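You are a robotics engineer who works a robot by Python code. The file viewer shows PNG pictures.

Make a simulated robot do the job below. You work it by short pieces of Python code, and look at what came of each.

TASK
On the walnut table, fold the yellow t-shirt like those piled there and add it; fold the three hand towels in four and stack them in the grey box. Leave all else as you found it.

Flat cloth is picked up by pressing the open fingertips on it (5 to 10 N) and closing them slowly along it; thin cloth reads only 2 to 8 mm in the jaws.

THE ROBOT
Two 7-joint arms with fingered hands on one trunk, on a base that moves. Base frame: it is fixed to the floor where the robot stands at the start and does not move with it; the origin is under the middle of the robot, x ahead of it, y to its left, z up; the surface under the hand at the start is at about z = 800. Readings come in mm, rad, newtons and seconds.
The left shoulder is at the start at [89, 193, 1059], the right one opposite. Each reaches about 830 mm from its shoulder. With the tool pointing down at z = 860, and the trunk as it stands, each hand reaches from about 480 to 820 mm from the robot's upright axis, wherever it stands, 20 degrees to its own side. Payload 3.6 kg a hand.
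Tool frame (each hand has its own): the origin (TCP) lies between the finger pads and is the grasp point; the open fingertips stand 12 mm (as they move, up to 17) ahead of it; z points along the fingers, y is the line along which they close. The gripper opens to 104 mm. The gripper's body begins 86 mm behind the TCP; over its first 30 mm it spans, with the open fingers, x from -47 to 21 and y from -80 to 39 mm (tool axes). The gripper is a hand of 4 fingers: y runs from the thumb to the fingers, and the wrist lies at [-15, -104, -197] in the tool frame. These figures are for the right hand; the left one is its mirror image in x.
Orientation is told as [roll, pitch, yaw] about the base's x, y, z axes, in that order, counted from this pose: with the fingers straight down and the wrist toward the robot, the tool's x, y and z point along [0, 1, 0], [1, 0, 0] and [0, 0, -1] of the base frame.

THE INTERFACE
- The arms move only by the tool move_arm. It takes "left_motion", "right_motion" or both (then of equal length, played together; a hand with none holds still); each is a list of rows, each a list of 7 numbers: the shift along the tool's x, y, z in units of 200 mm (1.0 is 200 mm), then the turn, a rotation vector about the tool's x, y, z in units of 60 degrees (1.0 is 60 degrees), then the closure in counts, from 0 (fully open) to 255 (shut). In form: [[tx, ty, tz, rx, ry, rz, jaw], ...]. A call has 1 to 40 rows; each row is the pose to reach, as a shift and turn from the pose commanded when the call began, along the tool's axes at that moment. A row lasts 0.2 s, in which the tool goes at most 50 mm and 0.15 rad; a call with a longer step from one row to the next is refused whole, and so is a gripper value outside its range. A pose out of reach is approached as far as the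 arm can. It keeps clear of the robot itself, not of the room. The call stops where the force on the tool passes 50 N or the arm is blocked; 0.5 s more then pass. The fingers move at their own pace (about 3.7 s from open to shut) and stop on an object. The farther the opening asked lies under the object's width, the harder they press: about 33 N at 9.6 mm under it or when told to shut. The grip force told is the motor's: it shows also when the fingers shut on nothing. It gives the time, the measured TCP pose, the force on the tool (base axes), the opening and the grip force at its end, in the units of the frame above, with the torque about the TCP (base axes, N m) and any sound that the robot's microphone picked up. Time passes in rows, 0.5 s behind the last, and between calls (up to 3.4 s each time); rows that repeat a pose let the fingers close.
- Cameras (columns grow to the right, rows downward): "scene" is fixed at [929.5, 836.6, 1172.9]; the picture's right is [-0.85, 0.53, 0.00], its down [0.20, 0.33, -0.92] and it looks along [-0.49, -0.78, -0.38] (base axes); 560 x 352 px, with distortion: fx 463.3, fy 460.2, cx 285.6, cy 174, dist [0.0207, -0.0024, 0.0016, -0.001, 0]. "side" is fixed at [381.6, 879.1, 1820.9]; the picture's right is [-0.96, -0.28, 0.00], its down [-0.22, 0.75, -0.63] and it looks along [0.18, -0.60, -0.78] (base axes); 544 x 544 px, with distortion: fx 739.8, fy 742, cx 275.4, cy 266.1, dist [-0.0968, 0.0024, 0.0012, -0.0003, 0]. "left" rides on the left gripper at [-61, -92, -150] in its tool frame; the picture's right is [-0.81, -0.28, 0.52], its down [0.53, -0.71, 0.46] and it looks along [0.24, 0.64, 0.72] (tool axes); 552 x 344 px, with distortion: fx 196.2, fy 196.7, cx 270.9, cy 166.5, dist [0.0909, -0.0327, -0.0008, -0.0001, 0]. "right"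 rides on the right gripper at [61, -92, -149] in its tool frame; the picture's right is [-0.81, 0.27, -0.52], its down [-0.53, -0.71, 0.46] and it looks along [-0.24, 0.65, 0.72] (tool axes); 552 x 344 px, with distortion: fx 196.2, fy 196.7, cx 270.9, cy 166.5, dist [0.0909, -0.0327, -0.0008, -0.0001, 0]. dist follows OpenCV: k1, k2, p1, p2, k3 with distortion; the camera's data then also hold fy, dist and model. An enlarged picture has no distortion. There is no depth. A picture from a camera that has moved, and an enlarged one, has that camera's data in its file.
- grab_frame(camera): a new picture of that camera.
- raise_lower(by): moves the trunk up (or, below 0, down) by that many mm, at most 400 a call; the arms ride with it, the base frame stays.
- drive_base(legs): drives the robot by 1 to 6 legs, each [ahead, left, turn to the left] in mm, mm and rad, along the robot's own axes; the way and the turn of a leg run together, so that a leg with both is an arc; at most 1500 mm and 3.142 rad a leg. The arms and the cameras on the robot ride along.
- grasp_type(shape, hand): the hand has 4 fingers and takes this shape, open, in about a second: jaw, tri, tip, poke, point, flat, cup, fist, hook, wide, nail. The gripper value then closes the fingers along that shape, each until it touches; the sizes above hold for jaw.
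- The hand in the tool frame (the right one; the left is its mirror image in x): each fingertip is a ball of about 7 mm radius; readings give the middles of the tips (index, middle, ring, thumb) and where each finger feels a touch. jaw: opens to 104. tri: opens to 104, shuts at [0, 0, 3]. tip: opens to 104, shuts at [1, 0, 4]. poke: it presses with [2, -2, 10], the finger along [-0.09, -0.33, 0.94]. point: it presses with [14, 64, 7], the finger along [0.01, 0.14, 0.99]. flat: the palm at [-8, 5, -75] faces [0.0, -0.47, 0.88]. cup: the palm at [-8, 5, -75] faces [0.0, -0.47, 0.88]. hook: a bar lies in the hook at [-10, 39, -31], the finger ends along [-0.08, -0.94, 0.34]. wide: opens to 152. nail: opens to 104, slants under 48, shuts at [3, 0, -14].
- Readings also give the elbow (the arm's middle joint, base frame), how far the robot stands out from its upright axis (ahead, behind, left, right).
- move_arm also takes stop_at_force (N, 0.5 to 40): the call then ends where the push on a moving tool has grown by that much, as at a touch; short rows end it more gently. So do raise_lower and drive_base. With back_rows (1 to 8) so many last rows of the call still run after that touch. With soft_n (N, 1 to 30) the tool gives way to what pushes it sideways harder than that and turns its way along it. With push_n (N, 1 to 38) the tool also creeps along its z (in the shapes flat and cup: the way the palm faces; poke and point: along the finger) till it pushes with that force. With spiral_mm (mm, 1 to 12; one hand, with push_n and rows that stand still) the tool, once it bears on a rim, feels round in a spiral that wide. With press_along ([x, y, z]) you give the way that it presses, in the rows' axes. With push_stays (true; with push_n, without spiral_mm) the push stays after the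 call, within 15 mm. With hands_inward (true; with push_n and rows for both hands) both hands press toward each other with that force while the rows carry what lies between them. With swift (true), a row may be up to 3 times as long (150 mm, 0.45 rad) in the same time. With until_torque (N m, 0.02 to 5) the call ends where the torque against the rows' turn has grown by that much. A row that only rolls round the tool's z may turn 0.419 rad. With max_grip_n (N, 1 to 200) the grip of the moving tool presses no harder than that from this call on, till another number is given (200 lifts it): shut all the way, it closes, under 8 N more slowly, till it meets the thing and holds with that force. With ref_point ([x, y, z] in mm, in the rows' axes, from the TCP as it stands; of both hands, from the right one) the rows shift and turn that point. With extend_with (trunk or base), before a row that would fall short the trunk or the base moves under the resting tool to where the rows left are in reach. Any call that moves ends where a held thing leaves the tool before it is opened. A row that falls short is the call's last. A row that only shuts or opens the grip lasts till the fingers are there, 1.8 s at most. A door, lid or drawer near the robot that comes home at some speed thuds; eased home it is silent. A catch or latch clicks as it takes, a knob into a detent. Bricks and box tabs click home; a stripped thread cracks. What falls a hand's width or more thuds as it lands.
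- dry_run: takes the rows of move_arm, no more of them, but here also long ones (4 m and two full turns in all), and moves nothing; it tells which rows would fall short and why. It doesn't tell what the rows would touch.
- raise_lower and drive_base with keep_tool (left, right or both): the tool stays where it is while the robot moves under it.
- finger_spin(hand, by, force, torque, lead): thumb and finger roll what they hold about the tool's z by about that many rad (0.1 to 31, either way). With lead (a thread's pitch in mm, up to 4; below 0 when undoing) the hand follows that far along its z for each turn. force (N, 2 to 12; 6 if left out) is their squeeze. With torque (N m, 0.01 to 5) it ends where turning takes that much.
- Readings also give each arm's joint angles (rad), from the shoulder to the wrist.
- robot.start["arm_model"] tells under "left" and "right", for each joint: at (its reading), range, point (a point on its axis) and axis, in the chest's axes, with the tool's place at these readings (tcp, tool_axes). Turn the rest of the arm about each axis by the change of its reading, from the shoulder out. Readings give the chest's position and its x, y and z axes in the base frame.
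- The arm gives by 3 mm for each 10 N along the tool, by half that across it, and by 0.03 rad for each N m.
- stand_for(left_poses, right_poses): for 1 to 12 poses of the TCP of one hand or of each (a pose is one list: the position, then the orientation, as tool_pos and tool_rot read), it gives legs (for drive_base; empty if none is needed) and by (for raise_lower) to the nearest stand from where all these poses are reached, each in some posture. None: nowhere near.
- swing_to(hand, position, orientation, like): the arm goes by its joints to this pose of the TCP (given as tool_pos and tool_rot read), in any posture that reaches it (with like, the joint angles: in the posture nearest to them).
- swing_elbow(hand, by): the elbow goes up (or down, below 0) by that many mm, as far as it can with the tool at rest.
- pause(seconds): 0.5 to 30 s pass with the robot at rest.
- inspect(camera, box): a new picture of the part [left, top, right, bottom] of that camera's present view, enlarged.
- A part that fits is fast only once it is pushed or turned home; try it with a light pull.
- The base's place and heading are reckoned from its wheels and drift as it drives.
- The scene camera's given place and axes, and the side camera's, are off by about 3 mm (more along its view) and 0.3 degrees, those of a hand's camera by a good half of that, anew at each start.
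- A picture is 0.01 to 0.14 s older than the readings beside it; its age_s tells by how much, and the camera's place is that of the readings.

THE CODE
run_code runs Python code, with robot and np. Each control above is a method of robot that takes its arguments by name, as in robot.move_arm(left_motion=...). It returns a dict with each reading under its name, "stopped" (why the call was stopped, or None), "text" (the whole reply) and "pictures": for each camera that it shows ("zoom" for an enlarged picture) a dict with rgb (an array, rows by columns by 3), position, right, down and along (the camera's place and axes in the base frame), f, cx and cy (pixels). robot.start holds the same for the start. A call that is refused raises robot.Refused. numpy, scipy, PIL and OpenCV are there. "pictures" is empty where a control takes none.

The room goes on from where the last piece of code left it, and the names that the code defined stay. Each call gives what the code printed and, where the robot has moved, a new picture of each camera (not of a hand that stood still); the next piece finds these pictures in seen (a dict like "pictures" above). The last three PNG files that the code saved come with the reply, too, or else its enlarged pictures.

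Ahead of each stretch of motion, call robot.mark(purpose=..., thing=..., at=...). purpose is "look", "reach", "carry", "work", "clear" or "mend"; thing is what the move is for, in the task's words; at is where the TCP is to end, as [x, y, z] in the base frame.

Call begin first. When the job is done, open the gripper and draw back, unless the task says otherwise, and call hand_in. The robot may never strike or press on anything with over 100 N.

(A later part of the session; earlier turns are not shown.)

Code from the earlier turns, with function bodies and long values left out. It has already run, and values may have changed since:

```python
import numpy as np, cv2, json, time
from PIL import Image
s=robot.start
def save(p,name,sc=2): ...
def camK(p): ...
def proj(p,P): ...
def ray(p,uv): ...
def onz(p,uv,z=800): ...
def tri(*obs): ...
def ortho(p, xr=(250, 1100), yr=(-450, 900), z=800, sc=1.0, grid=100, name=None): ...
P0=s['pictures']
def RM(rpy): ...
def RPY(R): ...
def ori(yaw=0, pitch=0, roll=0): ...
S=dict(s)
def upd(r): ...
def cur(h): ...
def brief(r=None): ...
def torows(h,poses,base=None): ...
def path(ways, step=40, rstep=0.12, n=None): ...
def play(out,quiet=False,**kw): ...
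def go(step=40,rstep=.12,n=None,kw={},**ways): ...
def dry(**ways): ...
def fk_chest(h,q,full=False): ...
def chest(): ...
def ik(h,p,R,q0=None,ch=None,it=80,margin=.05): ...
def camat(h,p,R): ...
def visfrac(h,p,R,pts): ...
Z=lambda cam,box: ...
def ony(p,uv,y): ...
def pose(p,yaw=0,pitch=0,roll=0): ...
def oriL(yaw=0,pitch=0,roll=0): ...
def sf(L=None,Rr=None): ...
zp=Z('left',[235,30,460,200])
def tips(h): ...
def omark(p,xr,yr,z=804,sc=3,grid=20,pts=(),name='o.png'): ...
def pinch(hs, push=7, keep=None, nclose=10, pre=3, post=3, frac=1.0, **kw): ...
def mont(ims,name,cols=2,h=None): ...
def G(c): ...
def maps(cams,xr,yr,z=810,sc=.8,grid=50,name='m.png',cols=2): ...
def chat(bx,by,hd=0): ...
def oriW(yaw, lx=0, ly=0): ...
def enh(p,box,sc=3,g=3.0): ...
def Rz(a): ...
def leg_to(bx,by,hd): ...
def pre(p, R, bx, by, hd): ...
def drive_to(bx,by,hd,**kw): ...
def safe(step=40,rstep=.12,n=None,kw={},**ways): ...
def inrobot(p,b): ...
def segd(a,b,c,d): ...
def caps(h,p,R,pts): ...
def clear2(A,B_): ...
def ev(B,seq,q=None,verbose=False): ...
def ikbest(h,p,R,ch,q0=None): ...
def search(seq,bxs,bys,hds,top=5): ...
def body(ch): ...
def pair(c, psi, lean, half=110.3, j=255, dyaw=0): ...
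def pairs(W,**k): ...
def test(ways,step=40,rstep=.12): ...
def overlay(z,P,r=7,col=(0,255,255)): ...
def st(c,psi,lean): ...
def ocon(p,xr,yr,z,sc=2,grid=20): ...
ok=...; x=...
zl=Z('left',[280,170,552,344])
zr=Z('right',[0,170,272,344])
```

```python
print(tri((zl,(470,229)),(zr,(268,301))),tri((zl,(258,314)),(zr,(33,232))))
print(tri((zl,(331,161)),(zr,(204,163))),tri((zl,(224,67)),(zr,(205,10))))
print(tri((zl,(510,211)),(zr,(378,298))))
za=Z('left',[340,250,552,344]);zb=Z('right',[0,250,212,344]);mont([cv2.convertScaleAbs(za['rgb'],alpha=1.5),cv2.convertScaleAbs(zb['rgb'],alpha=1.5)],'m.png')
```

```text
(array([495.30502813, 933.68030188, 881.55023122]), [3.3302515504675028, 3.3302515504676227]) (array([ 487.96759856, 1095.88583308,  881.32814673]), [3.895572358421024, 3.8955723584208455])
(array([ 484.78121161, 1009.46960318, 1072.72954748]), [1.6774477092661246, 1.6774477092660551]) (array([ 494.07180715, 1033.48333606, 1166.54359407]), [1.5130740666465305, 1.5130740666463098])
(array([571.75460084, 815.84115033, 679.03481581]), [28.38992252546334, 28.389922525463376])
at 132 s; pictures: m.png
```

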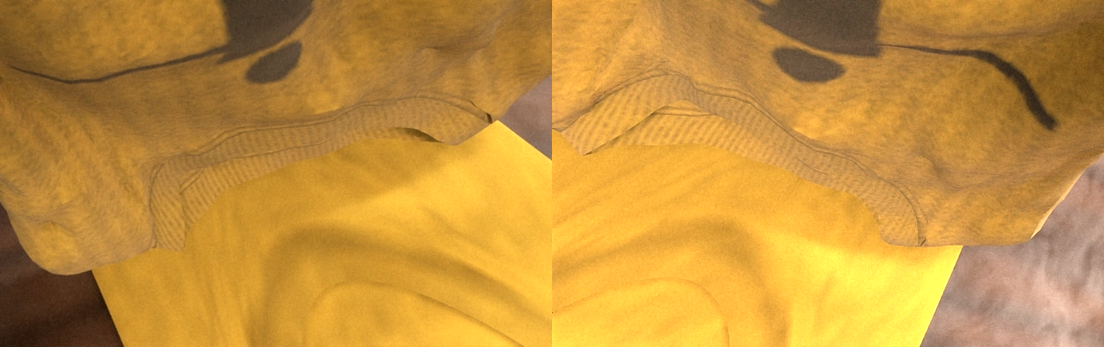

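```python
robot.mark(purpose='carry',thing='yellow t-shirt',at=[445,1012,1120])
b=S['robot x, y, heading'];drive_to(b[0]-120,b[1],np.degrees(b[2]));brief()
safe(**pairs([([398,1012,1188],0,20),([448,1012,1122],0,20)]),step=16);brief()
zl=Z('left',[280,170,552,344]);zr=Z('right',[0,170,272,344]);mont([zl,zr,ocon(zl,(340,540),(860,1180),850,sc=1.7),ocon(zr,(340,540),(860,1180),850,sc=1.7)],'m.png')
```

```text
t 133.9 stopped None base [-209.1, 728.8, 0.186] trunk [-289.0, 247.0]
  left [388.7, 1123.9, 1217.9] [-0.1, -19.9, 0.4] F [0.0, -0.2, -0.7] w 1.8 g 33.2 elb [3.0, 1171.0, 1183.0]
  right [388.6, 904.1, 1218.1] [-0.3, -20.0, 0.3] F [-0.1, 0.4, -0.5] w 0.2 g 33.7 elb [162.0, 645.0, 1225.0]
t 136.5 stopped None base [-209.4, 728.8, 0.186] trunk [-289.0, 247.0]
  left [447.3, 1121.9, 1122.2] [0.0, -19.9, -0.2] F [-0.2, -0.3, -0.5] w 1.8 g 33.0 elb [26.0, 1172.0, 1141.0]
  right [447.1, 901.6, 1122.0] [-0.3, -20.0, 0.3] F [0.4, 0.1, -0.4] w 0.2 g 33.1 elb [195.0, 630.0, 1169.0]
at 137 s; pictures: scene, right, left, side, m.png
```

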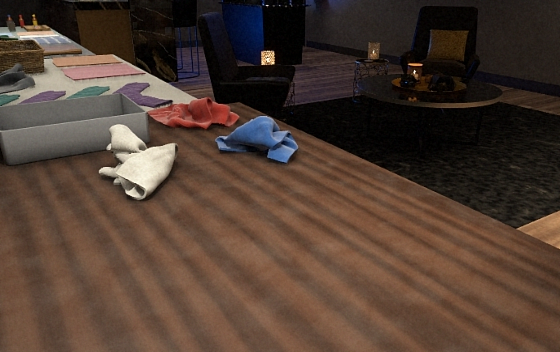

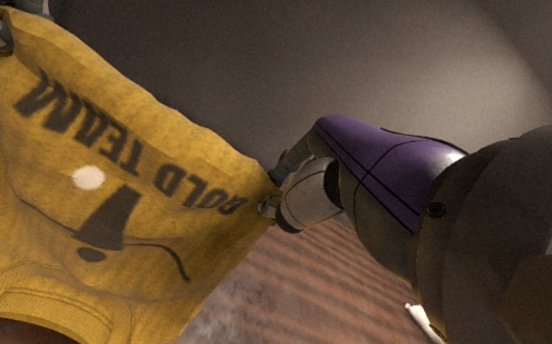

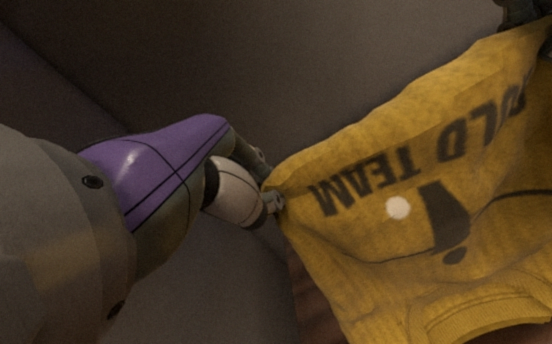

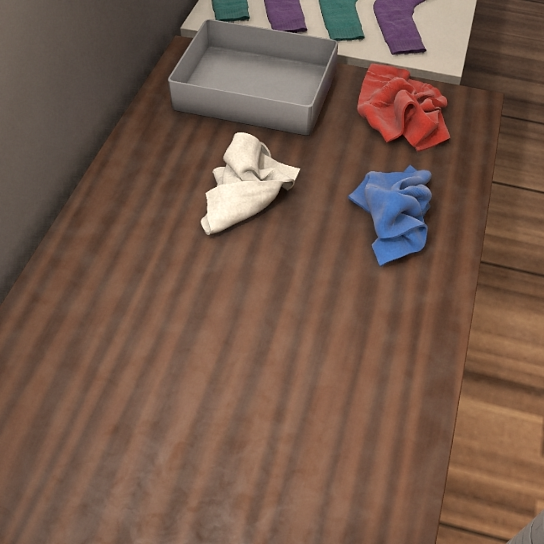

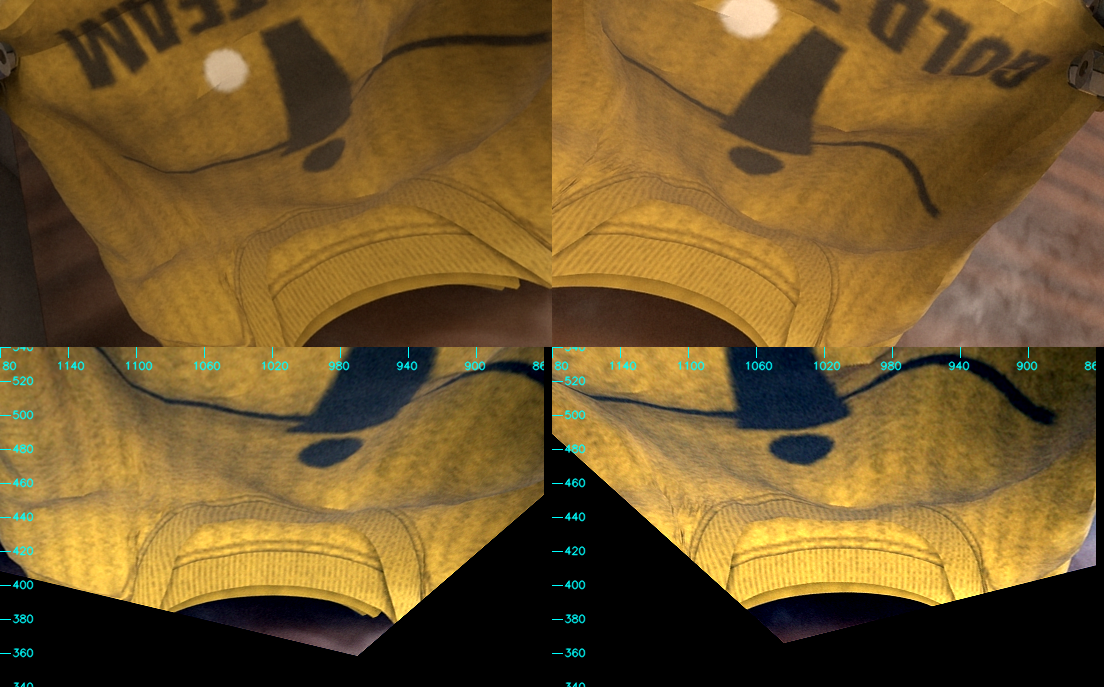

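```python
robot.mark(purpose='carry',thing='yellow t-shirt',at=[680,1012,912])
safe(**pairs([([500,1012,1045],0,20),([527,1012,965],0,18),([527,1012,912],0,14)]),step=20);brief()
b=S['robot x, y, heading'];drive_to(b[0]+150,b[1],np.degrees(b[2]));brief()
```

```text
t 140.2 stopped None base [-209.3, 728.8, 0.186] trunk [-289.0, 247.0]
  left [528.0, 1122.7, 912.3] [0.1, -14.4, 0.0] F [0.0, 0.0, 0.1] w 1.8 g 32.7 elb [89.0, 1122.0, 1057.0]
  right [527.6, 902.7, 912.5] [0.2, -14.3, -0.2] F [0.3, 0.3, 0.6] w 0.2 g 33.4 elb [208.0, 653.0, 1060.0]
t 142.2 stopped None base [-55.7, 729.5, 0.188] trunk [-289.0, 247.0]
  left [680.2, 1121.0, 911.4] [0.0, -14.0, -0.1] F [0.1, -0.4, -0.3] w 1.8 g 32.5 elb [242.0, 1121.0, 1057.0]
  right [679.3, 900.7, 911.4] [0.2, -14.0, -0.3] F [0.0, 0.3, -0.1] w 0.2 g 33.1 elb [360.0, 652.0, 1060.0]
at 142 s; pictures: scene, right, left, side
```

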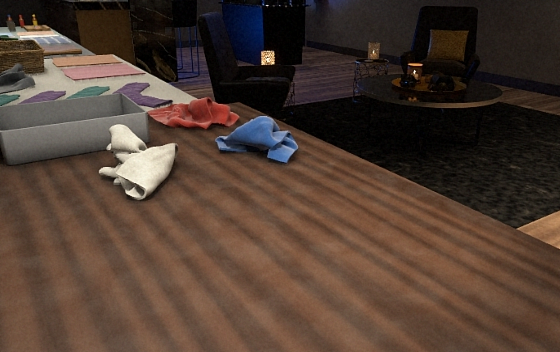

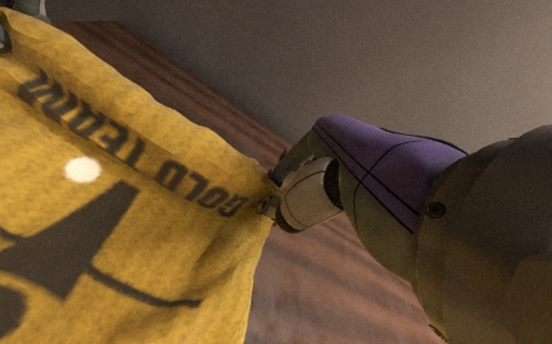

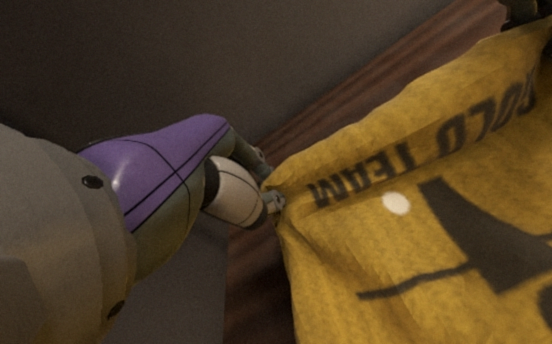

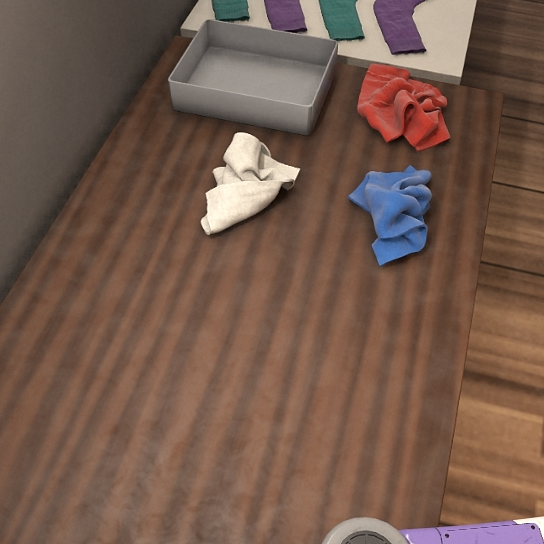

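```python
A9=dict(seen)
print(tri((A9['left'],(397,203)),(A9['right'],(83,170))))
print(tri((A9['left'],(531,305)),(A9['right'],(0,312))),onz(A9['left'],(531,305),865))
for x,l in[(705,10),(705,5),(700,0),(700,-5)]:
    print(x,l,end=' ');test(pairs([([x,1012,864],0,l)]),15)
```

```text
(array([ 650.16108345, 1033.50198674,  877.05575911]), [1.2148547877713332, 1.2148547877710323])
(array([ 577.30399723, 1012.19705872,  847.39461678]), [1.975378021834208, 1.975378021834522]) [ 576.89761392 1016.65731363  865.        ]
705 10 4 ['left hand would fall short: row 4 (row 4: the arm is stretched; short by 11.0 mm and 0.017 rad; the last pose is in reach with the trunk moved by -50.0 mm; with extend_with the robot looks for a place from which the rows are in reach)']
705 5 4 ['left hand would fall short: row 3, 4 (row 3: the arm is stretched; short by 13.0 mm and 0.035 rad; no clear posture reaches the last pose from here; it does with the base 100.0 mm ahead and 0.0 to the left; it does with the tool turned by [0.367, -0.367, 0.035] rad about the base axes; with extend_with the robot looks for a place from which the rows are in reach)', 'right hand would fall short: row 3, 4 (row 3: the arm is stretched; short by 6.0 mm and 0.017 rad; the last pose is in reach with the trunk moved by -100.0 mm; with extend_with the robot looks for a place from which the rows are in reach)']
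700 0 4 ['left hand would fall short: row 3, 4 (row 3: the arm is stretched; short by 17.0 mm and 0.087 rad; no clear posture reaches the last pose from here; it does with the base 100.0 mm ahead and 0.0 to the left; with extend_with the robot looks for a place from which the rows are in reach)', 'right hand would fall short: row 3, 4 (row 3: the arm is stretched; short by 11.0 mm and 0.052 rad; no clear posture reaches the last pose from here; it does with the base 100.0 mm ahead and 0.0 to the left; it does with the tool turned by [0.367, -0.367, 0.0] rad about the base axes; with extend_with the robot looks for a place from which the rows are in reach)']
700 -5 4 ['left hand would fall short: row 2, 3, 4 (row 2: the arm is stretched; short by 7.0 mm and 0.052 rad; no clear posture reaches the last pose from here; it does with the base 100.0 mm ahead and 0.0 to the left; with extend_with the robot looks for a place from which the rows are in reach)', 'right hand would fall short: row 3, 4 (row 3: the arm is stretched; short by 17.0 mm and 0.105 rad; no clear posture reaches the last pose from here; it does with the base 100.0 mm ahead and 0.0 to the left; it does with the tool turned by [0.367, -0.367, -0.035] rad about the base axes; with extend_with the robot looks for a place from which the rows are in reach)']
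at 142 s; pictures: scene, side
```

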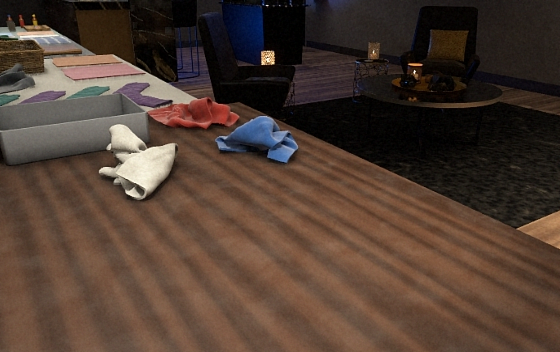

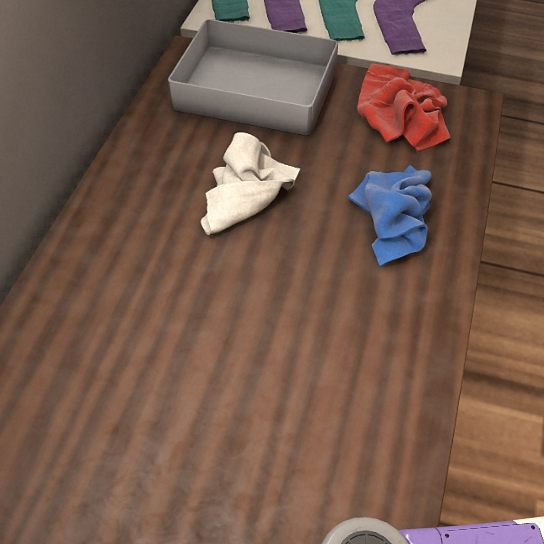

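```python
robot.mark(purpose='carry',thing='yellow t-shirt',at=[702,1012,865])
b=S['robot x, y, heading'];drive_to(b[0]+80,b[1]+10,np.degrees(b[2]),keep_tool='both');brief()
safe(**pairs([([692,1012,885],0,4),([703,1012,865],0,-8)]),step=12,rstep=.07);brief()
zl=Z('left',[230,100,552,344]);zr=Z('right',[0,100,322,344]);mont([zl,zr],'m.png')
```

```text
t 144.7 stopped None base [23.0, 739.7, 0.18] trunk [-289.0, 247.0]
  left [681.1, 1119.7, 912.2] [0.0, -14.1, -0.1] F [0.0, -0.2, -0.4] w 1.8 g 33.2 elb [251.0, 1200.0, 1054.0]
  right [679.8, 899.1, 911.9] [0.2, -14.1, -0.4] F [-0.4, 0.4, -0.2] w 0.2 g 33.4 elb [453.0, 606.0, 1056.0]
t 146.5 stopped None base [23.2, 739.7, 0.18] trunk [-289.0, 247.0]
  left [703.0, 1121.5, 865.2] [0.0, 8.1, 0.2] F [-0.3, 0.2, 0.1] w 1.8 g 33.1 elb [340.0, 1107.0, 1059.0]
  right [703.2, 901.6, 865.4] [-0.1, 8.1, 0.1] F [-0.1, -0.2, 0.6] w 0.2 g 33.2 elb [438.0, 669.0, 1055.0]
at 147 s; pictures: scene, right, left, side, m.png
```

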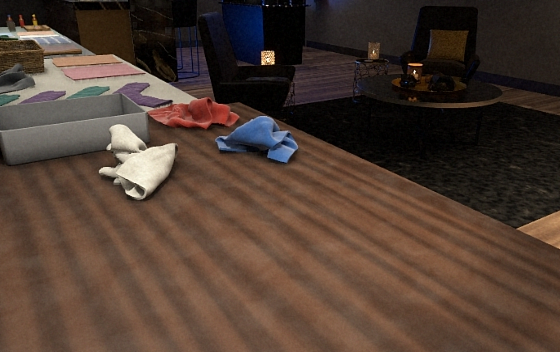

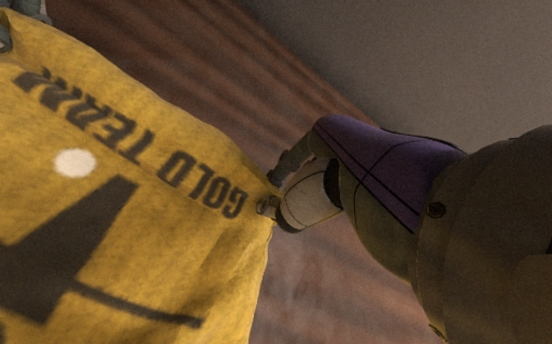

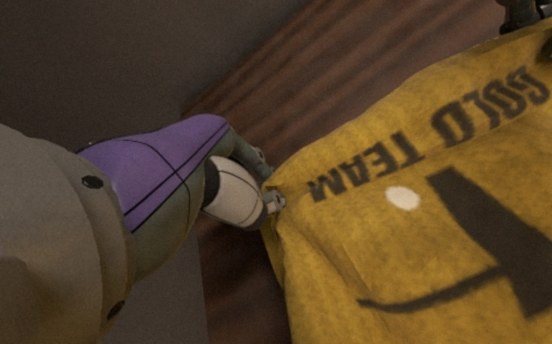

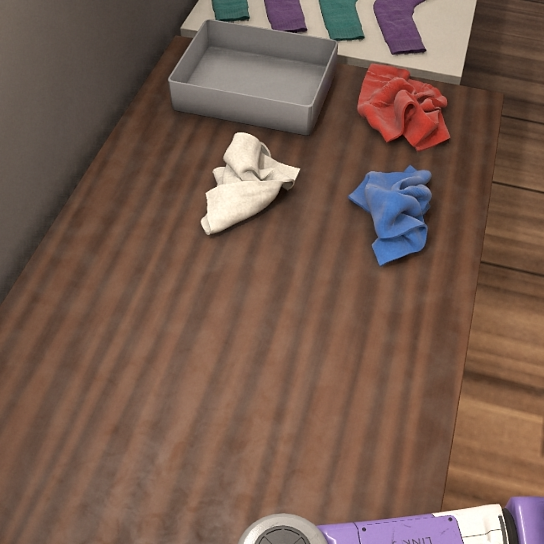

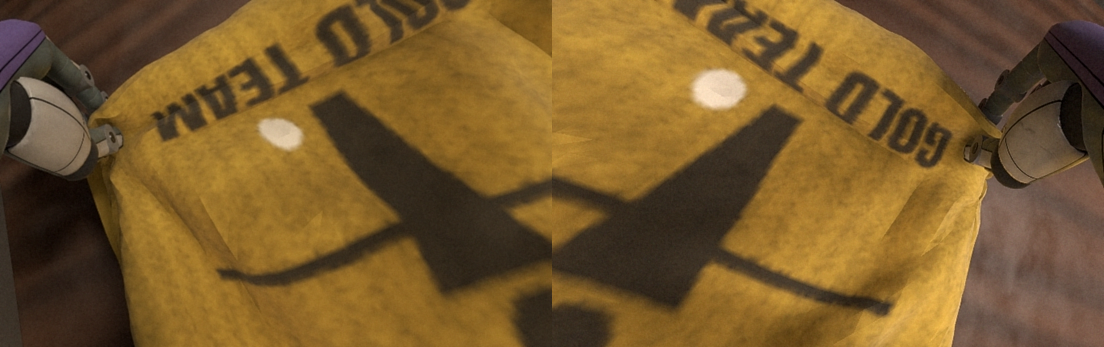

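```python
robot.mark(purpose='clear',thing='yellow t-shirt',at=[540,1000,1030])
def pj(c,psi,lean,j,half=110): 
    return pair(c,psi,lean,half=half,j=j)
P=[pj([704,1012,866],0,-8,200),pj([706,1012,874],0,-6,140),pj([706,1012,915],0,0,130)]
safe(left=[p[0] for p in P],right=[p[1] for p in P],n=11)
P=[pj([640,1008,985],0,3,130,120),pj([545,1000,1030],0,0,130,130)]
safe(left=[p[0] for p in P],right=[p[1] for p in P]);brief()
zl=Z('left',[240,60,552,344]);zr=Z('right',[0,60,312,344]);mont([zl,zr,ortho(zl,xr=(340,800),yr=(820,1220),z=858,sc=1.35,grid=50),ortho(zr,xr=(340,800),yr=(820,1220),z=858,sc=1.35,grid=50)],'m.png')
```

```text
t 152.5 stopped None base [23.1, 739.7, 0.18] trunk [-289.0, 247.0]
  left [545.1, 1130.3, 1030.0] [0.1, 0.0, 0.1] F [0.1, 0.6, 0.0] w 49.7 g 0.1 elb [189.0, 1229.0, 1112.0]
  right [544.7, 868.6, 1029.6] [0.4, -0.2, 0.0] F [0.0, 0.0, 0.1] w 49.9 g 0.1 elb [439.0, 570.0, 1163.0]
at 152 s; pictures: scene, right, left, side, m.png
```

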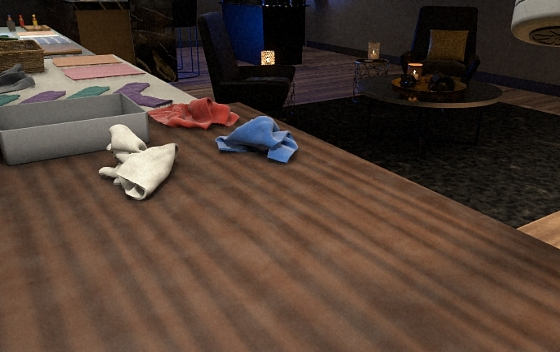

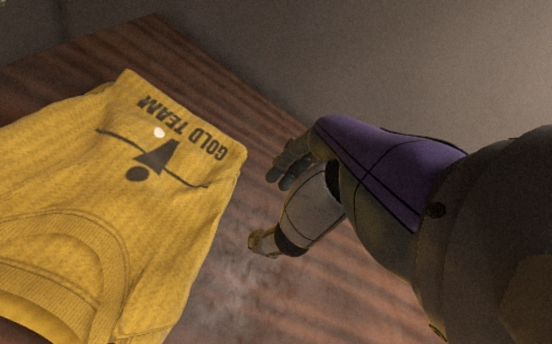

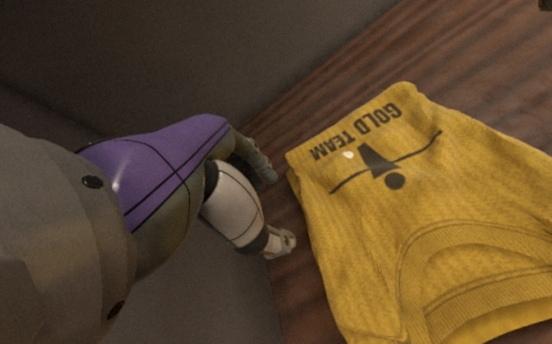

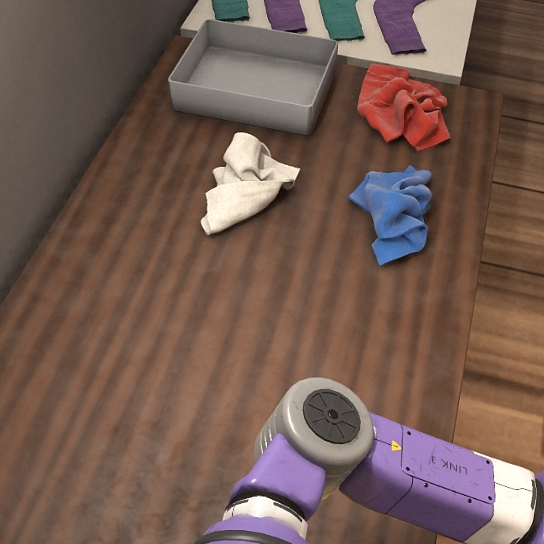

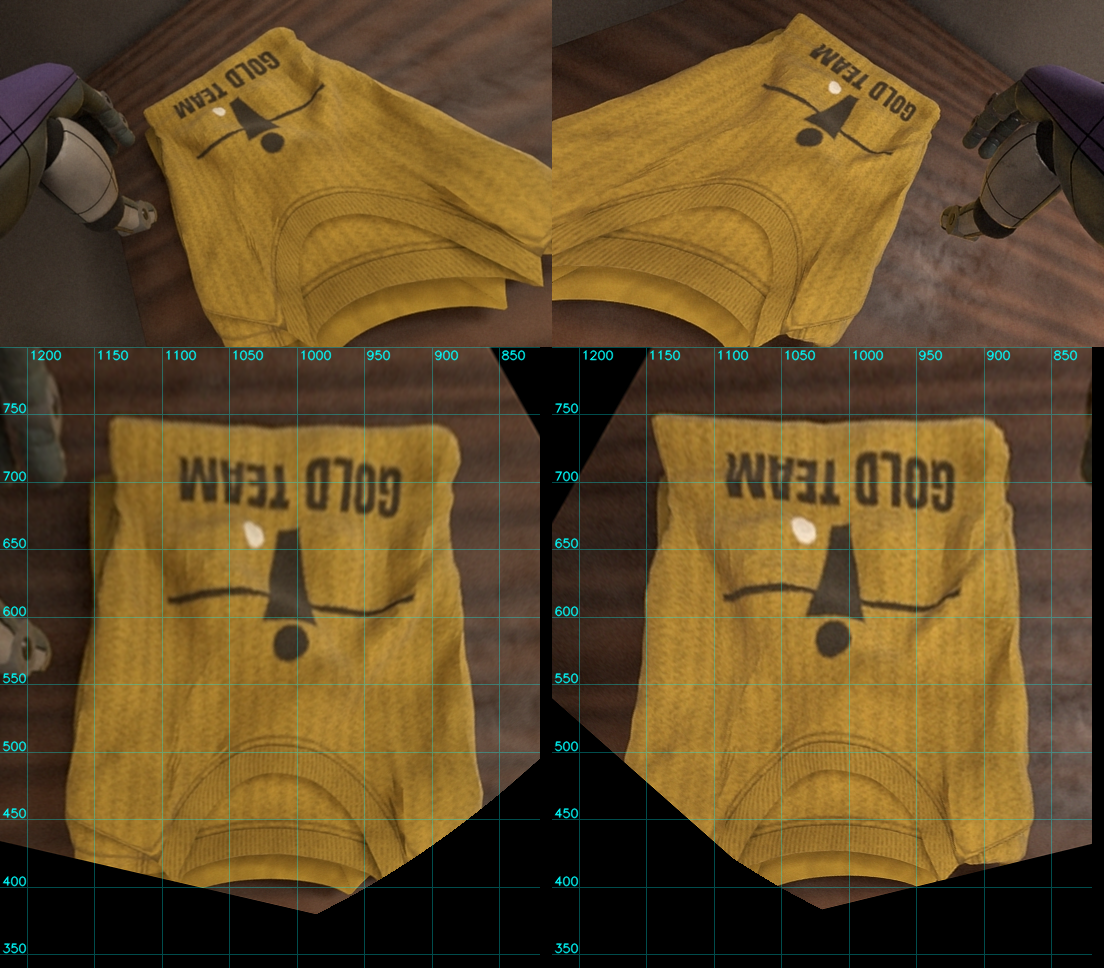

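```python
A10=dict(seen)
za=Z('left',[270,140,420,344]);zb=Z('right',[100,130,270,344])
a=cv2.convertScaleAbs(za['rgb'],alpha=1.4);b=cv2.convertScaleAbs(zb['rgb'],alpha=1.4)
save(np.hstack([a[:,130:420],b[:,130:420]]),'a.png',2.2)
for nm,u,v in[('spot',(348,155),(160,132.5)),('dot',(395,181),(137,174)),('collar',(436,221),(87,210))]:
    print(nm,tri((A10['left'],u),(A10['right'],v)))
```

```text
spot (array([ 663.43911923, 1032.46175381,  856.52810186]), [2.303517280521613, 2.303517280521356])
dot (array([ 574.49971081, 1007.68488713,  875.17763199]), [1.5393841564733106, 1.5393841564732202])
collar (array([ 505.7844295 , 1010.25053683,  902.61845801]), [1.4983270281085264, 1.4983270281086427])
at 152 s; pictures: a.png
```

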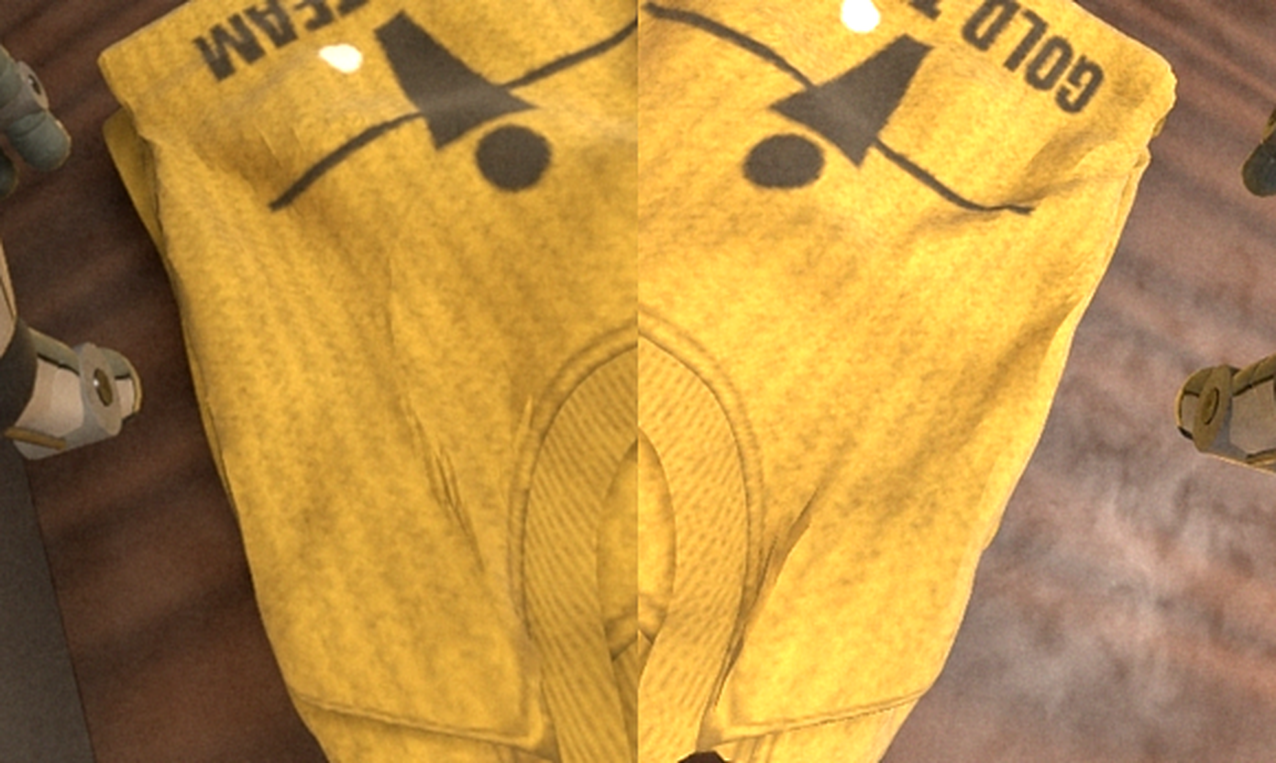

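```python
TB=dict(w_side=Z('side',[192,125,307,240]),w_scene=Z('scene',[75,118,205,205]),b_side=Z('side',[335,158,450,273]),b_scene=Z('scene',[207,105,307,168]),r_side=Z('side',[352,55,458,161]),r_scene=Z('scene',[143,82,243,145]))
def gridded(z,sc=1.6,step=50,gain=1.0):
    im=cv2.resize(cv2.convertScaleAbs(z['rgb'],alpha=gain),None,fx=sc,fy=sc,interpolation=cv2.INTER_CUBIC)
    H,W=z['rgb'].shape[:2]
    for u in range(0,W,step):
        cv2.line(im,(int(u*sc),0),(int(u*sc),8),(0,255,255),1);cv2.putText(im,str(u),(int(u*sc)+2,18),0,.4,(0,255,255),1,cv2.LINE_AA)
    for v in range(0,H,step):
        cv2.line(im,(0,int(v*sc)),(8,int(v*sc)),(0,255,255),1);cv2.putText(im,str(v),(10,int(v*sc)+4),0,.4,(0,255,255),1,cv2.LINE_AA)
    return im
def side2(a,b,name,sc=1.5,gain=1.0):
    A=gridded(a,sc,gain=gain);B_=gridded(b,sc,gain=gain);H=max(A.shape[0],B_.shape[0])
    pad=lambda i:np.vstack([i,np.zeros((H-i.shape[0],i.shape[1],3),np.uint8)])
    Image.fromarray(np.hstack([pad(A),pad(B_)])).save(name)
side2(TB['w_side'],TB['w_scene'],'w.png');side2(TB['b_side'],TB['b_scene'],'b.png',gain=1.3);side2(TB['r_side'],TB['r_scene'],'r.png',gain=1.3)
```

```text
at 152 s; pictures: w.png, b.png, r.png
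```

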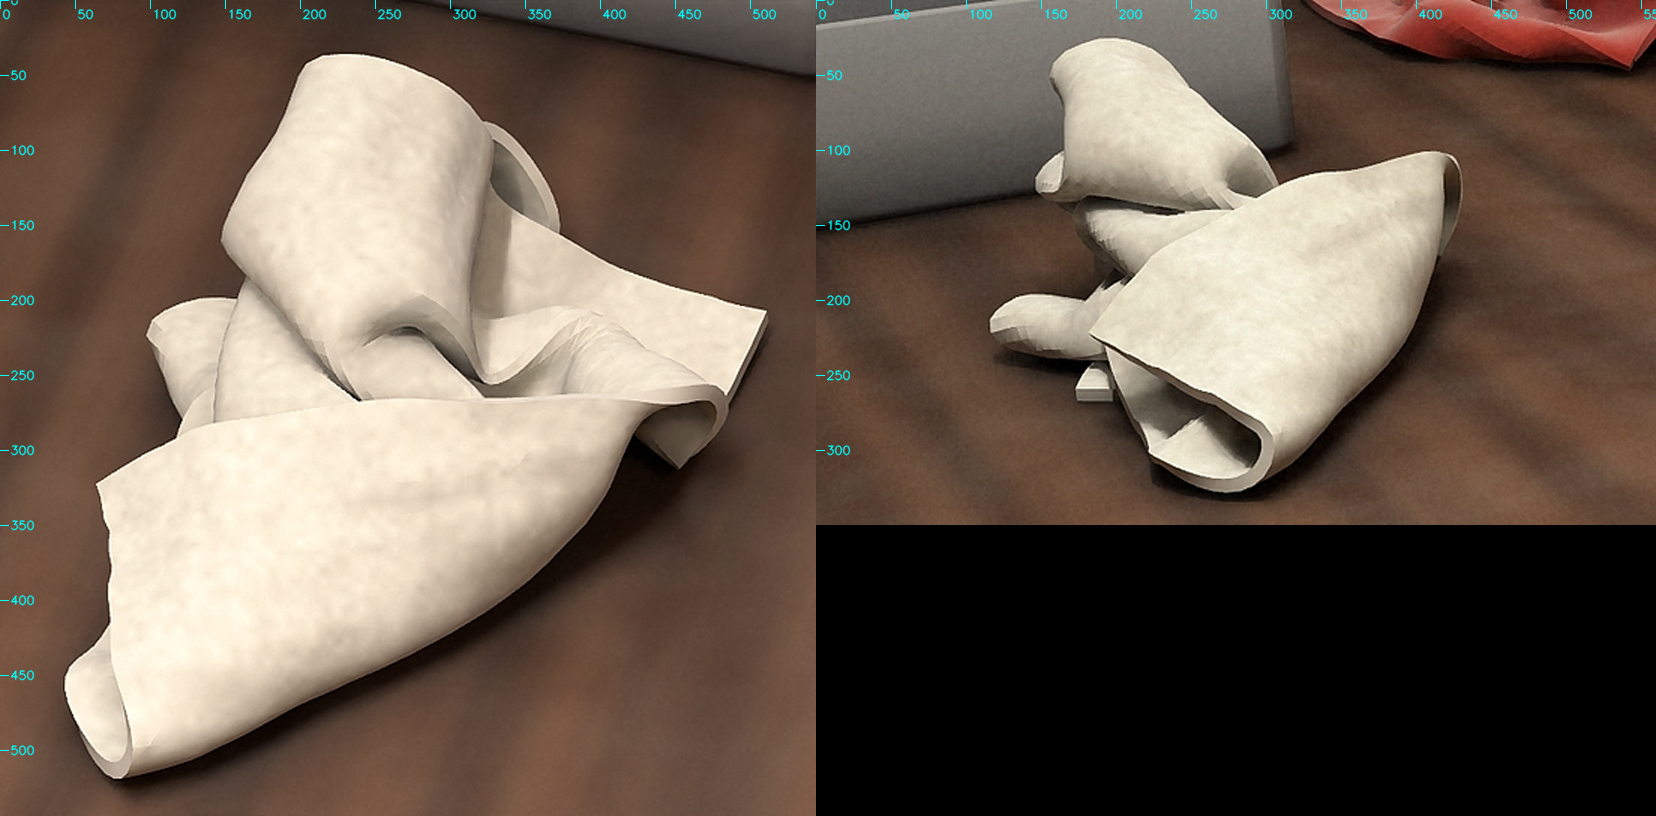

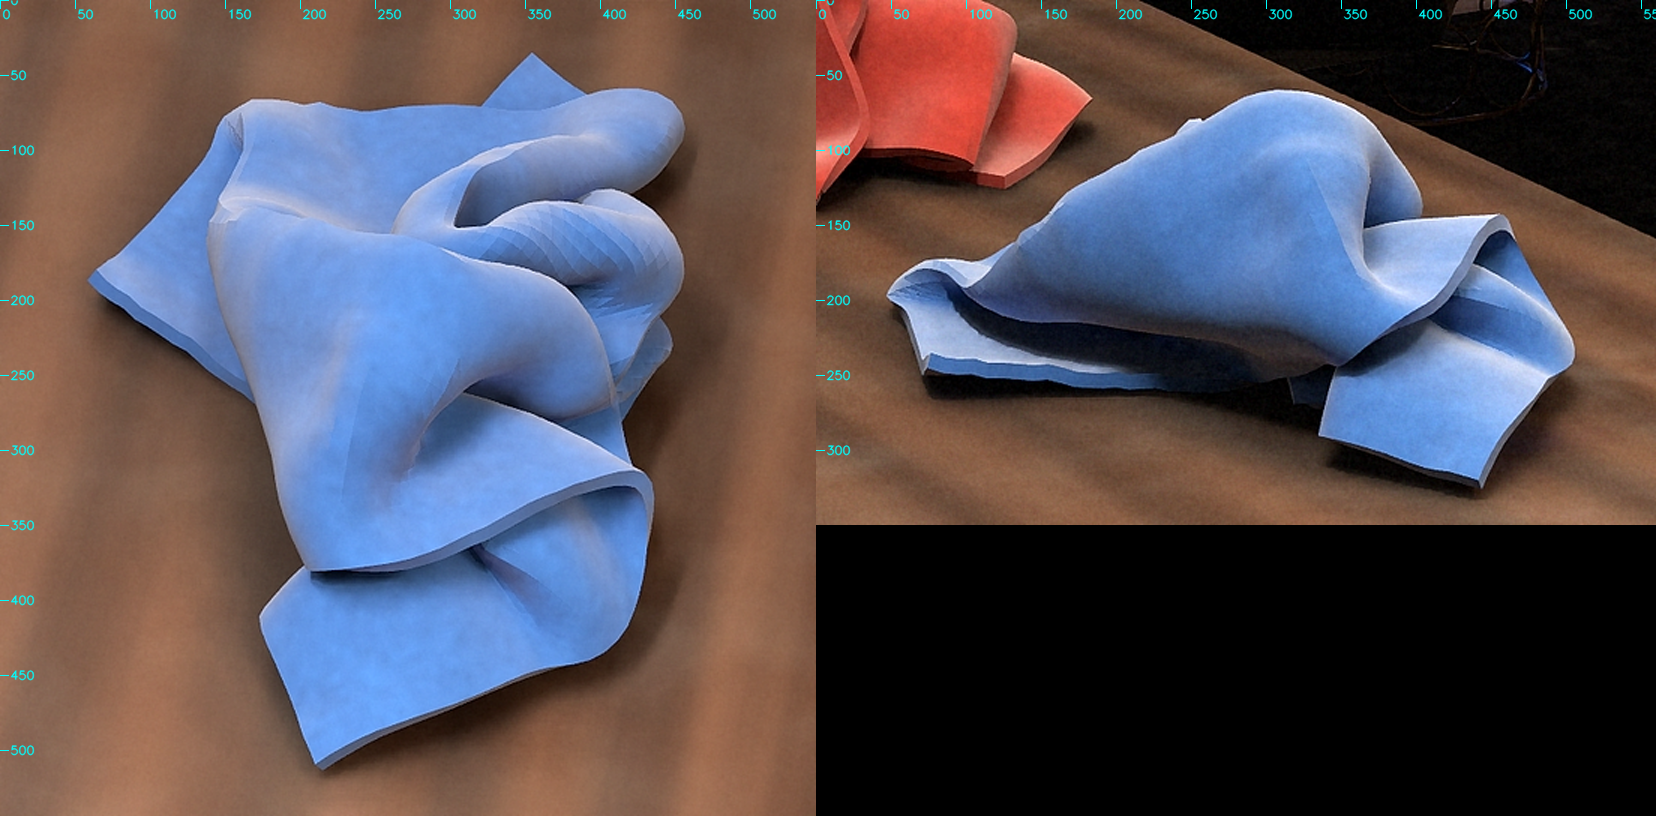

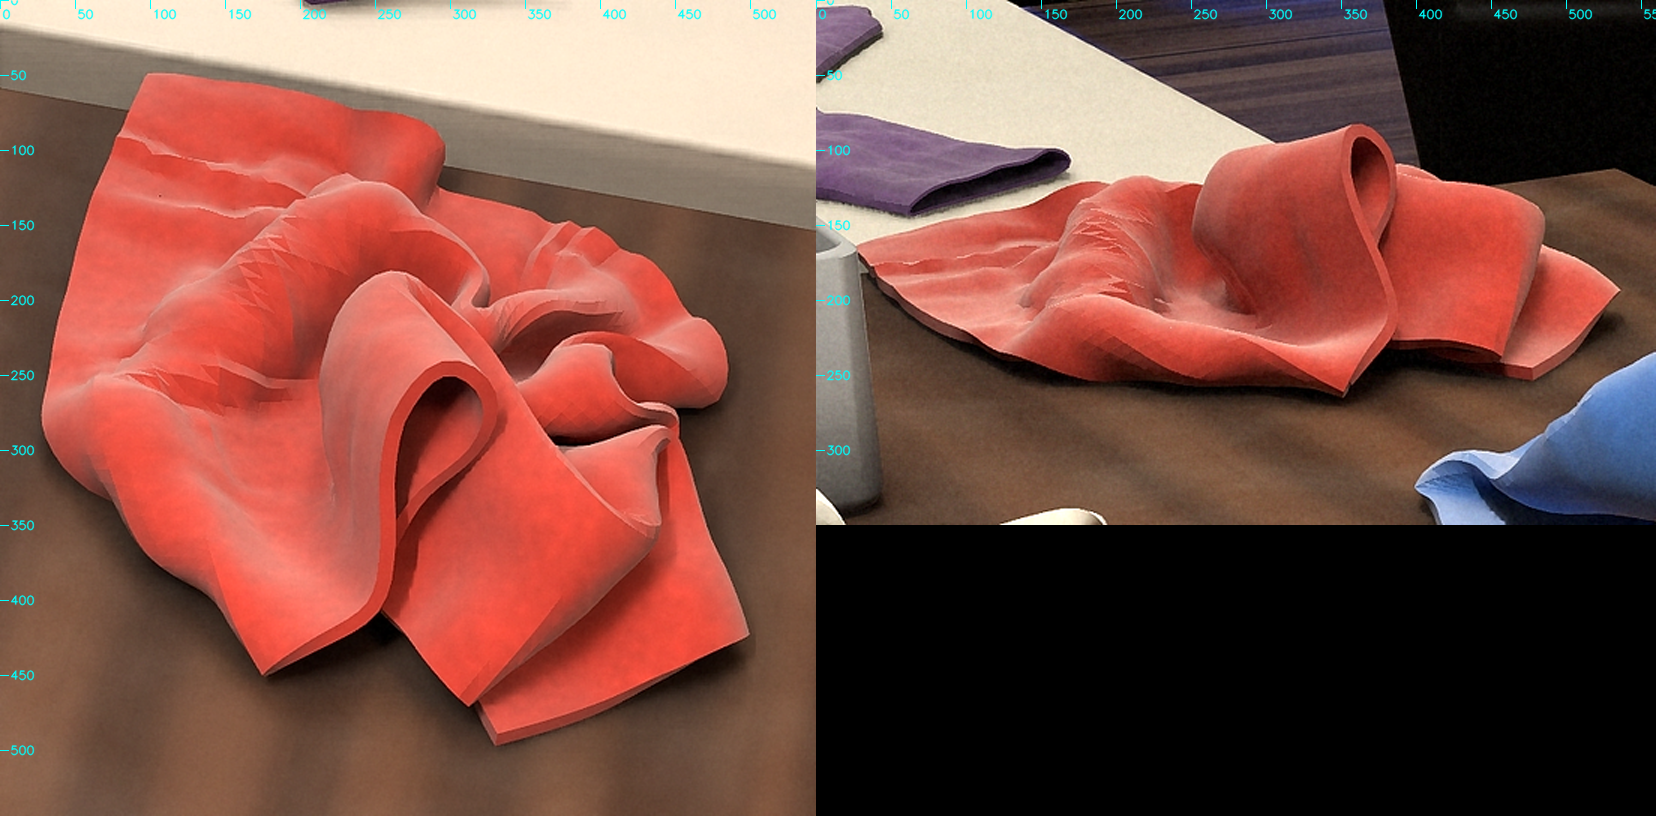

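```python
bs=Z('side',[160,0,350,150]);bc=Z('scene',[0,75,170,180]);side2(bs,bc,'a.png')
def T(k,a,b):
    X,e=tri((TB[k+'_side'],a),(TB[k+'_scene'],b));return np.round(X).tolist(),round(e[0],1)
print('W1',T('w',(65,322),(183,223)),'loop',T('w',(80,517),(283,327)),'loop2',T('w',(480,262),(420,101)),'top',T('w',(230,36),(195,26)))
print('W2',np.round(onz(TB['w_side'],(511,208),804)),np.round(onz(TB['w_side'],(452,311),802)),'W3',np.round(onz(TB['w_scene'],(175,258),804)))
print('B1',T('b',(207,380),(347,243)),'B2',T('b',(213,511),(443,323)),'B3',T('b',(60,185),(73,238)),'loop',T('b',(425,314),(455,143)),'x',T('b',(173,412),(336,289)),'B4',np.round(onz(TB['b_side'],(354,36),804)))
print('R1',T('r',(176,450),(351,263)),'R2',T('r',(313,470),(457,240)),'R3',T('r',(330,494),(478,248)),'R4',T('r',(500,424),(535,193)),'loop',T('r',(300,242),(360,83)),'R5',np.round(onz(TB['r_side'],(99,49),830)))
```

```text
W1 ([778.0, -6.0, 844.0], 2.2) loop ([752.0, 58.0, 809.0], 0.4) loop2 ([632.0, -79.0, 854.0], 2.4) top ([740.0, -112.0, 908.0], 4.9)
W2 [ 639. -161.  804.] [647. -97. 802.] W3 [772. -59. 804.]
B1 ([451.0, -1.0, 832.0], 0.0) B2 ([436.0, 45.0, 811.0], 1.6) B3 ([528.0, -96.0, 821.0], 0.8) loop ([376.0, -39.0, 852.0], 0.6) x ([460.0, 6.0, 817.0], 0.6) B4 [ 431. -235.  804.]
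R1 ([487.0, -276.0, 812.0], 1.8) R2 ([431.0, -276.0, 815.0], 2.2) R3 ([423.0, -269.0, 811.0], 1.6) R4 ([363.0, -324.0, 817.0], 1.3) loop ([455.0, -326.0, 886.0], 1.8) R5 [ 570. -508.  830.]
at 152 s; pictures: a.png
```

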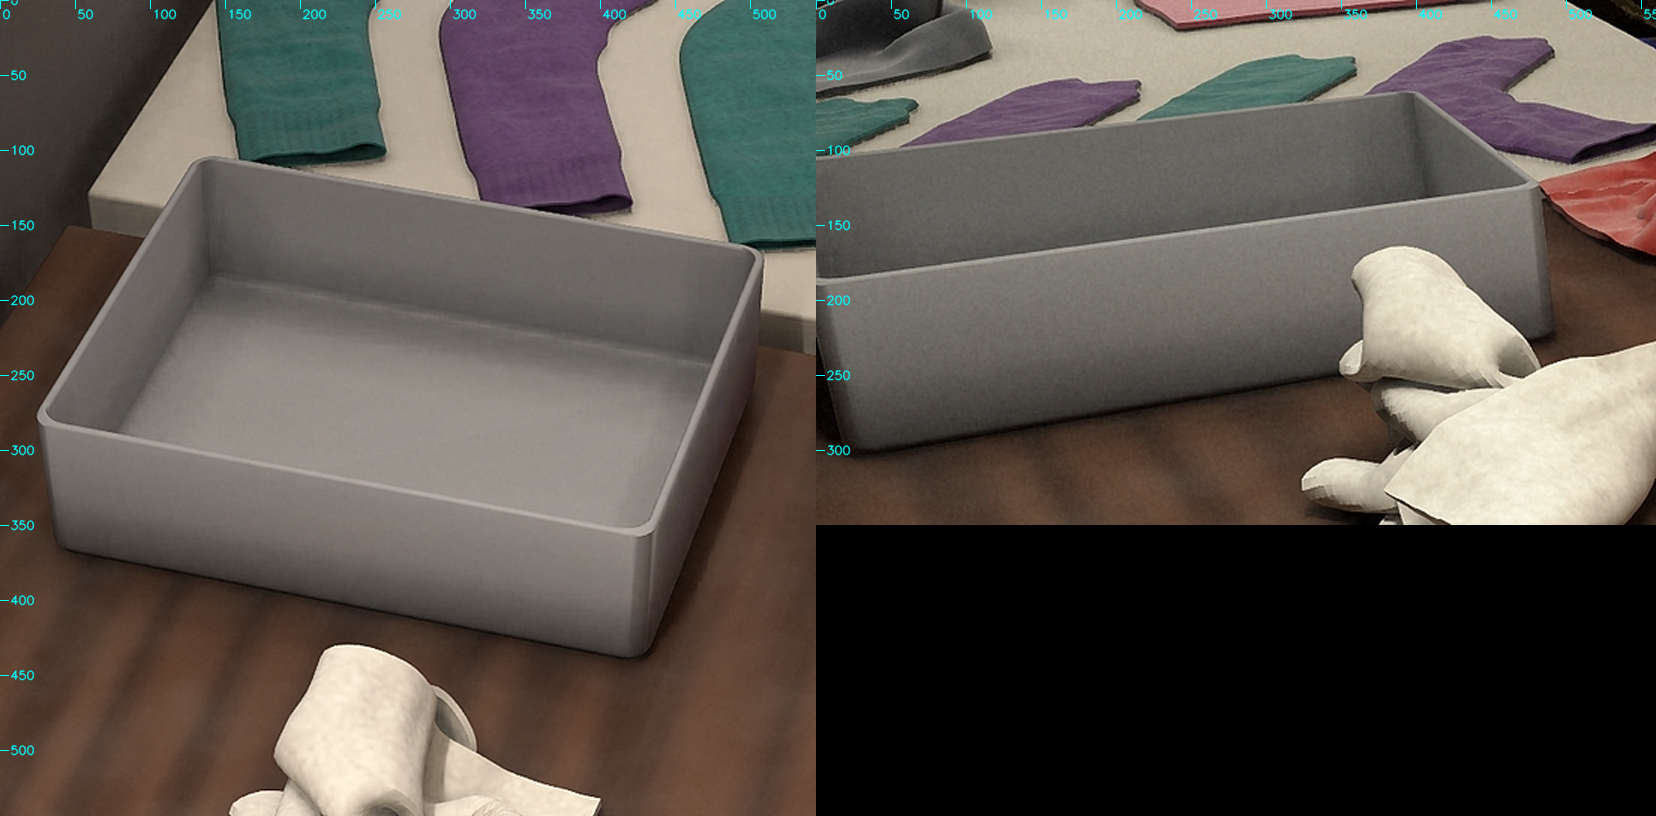

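```python
print(tri((bs,(433,354)),(bc,(480,124))),tri((bs,(506,169)),(bc,(400,62))),tri((bs,(27,280)),(bc,(3,189))))
def tips_of(r,h): return np.array(r[h+'_tool_pos'])+np.array(r[h+'_fingertips'])@RM(r[h+'_tool_rot']).T
ims=[]
for cam in('side','scene'):
    for h in('left','right'):
        p=P0[cam];P=tips_of(s,h);uv=proj(p,P)
        for k in(0,3):
            u0,v0=int(uv[k][0])-15,int(uv[k][1])-20
            im=cv2.resize(p['rgb'][v0:v0+32,u0:u0+30],None,fx=10,fy=10,interpolation=cv2.INTER_CUBIC)
            for q,w in zip(P,uv):
                cv2.circle(im,(int((w[0]-u0+.5)*10),int((w[1]-v0+.5)*10)),int(70*p['f']/np.linalg.norm(q-p['position'])),(0,255,255),1,cv2.LINE_AA)
            ims.append(cv2.convertScaleAbs(im,alpha=1.4))
mont(ims,'m.png',4)
```

```text
(array([ 642.28582981, -255.51187814,  885.41388749]), [2.1395380718133534, 2.1395380718133117]) (array([ 643.46602445, -480.30375079,  888.10709722]), [2.9953118749484218, 2.9953118749483836]) (array([ 942.58984251, -248.72117947,  888.39165155]), [2.918969883783599, 2.9189698837832396])
at 152 s; pictures: m.png
```

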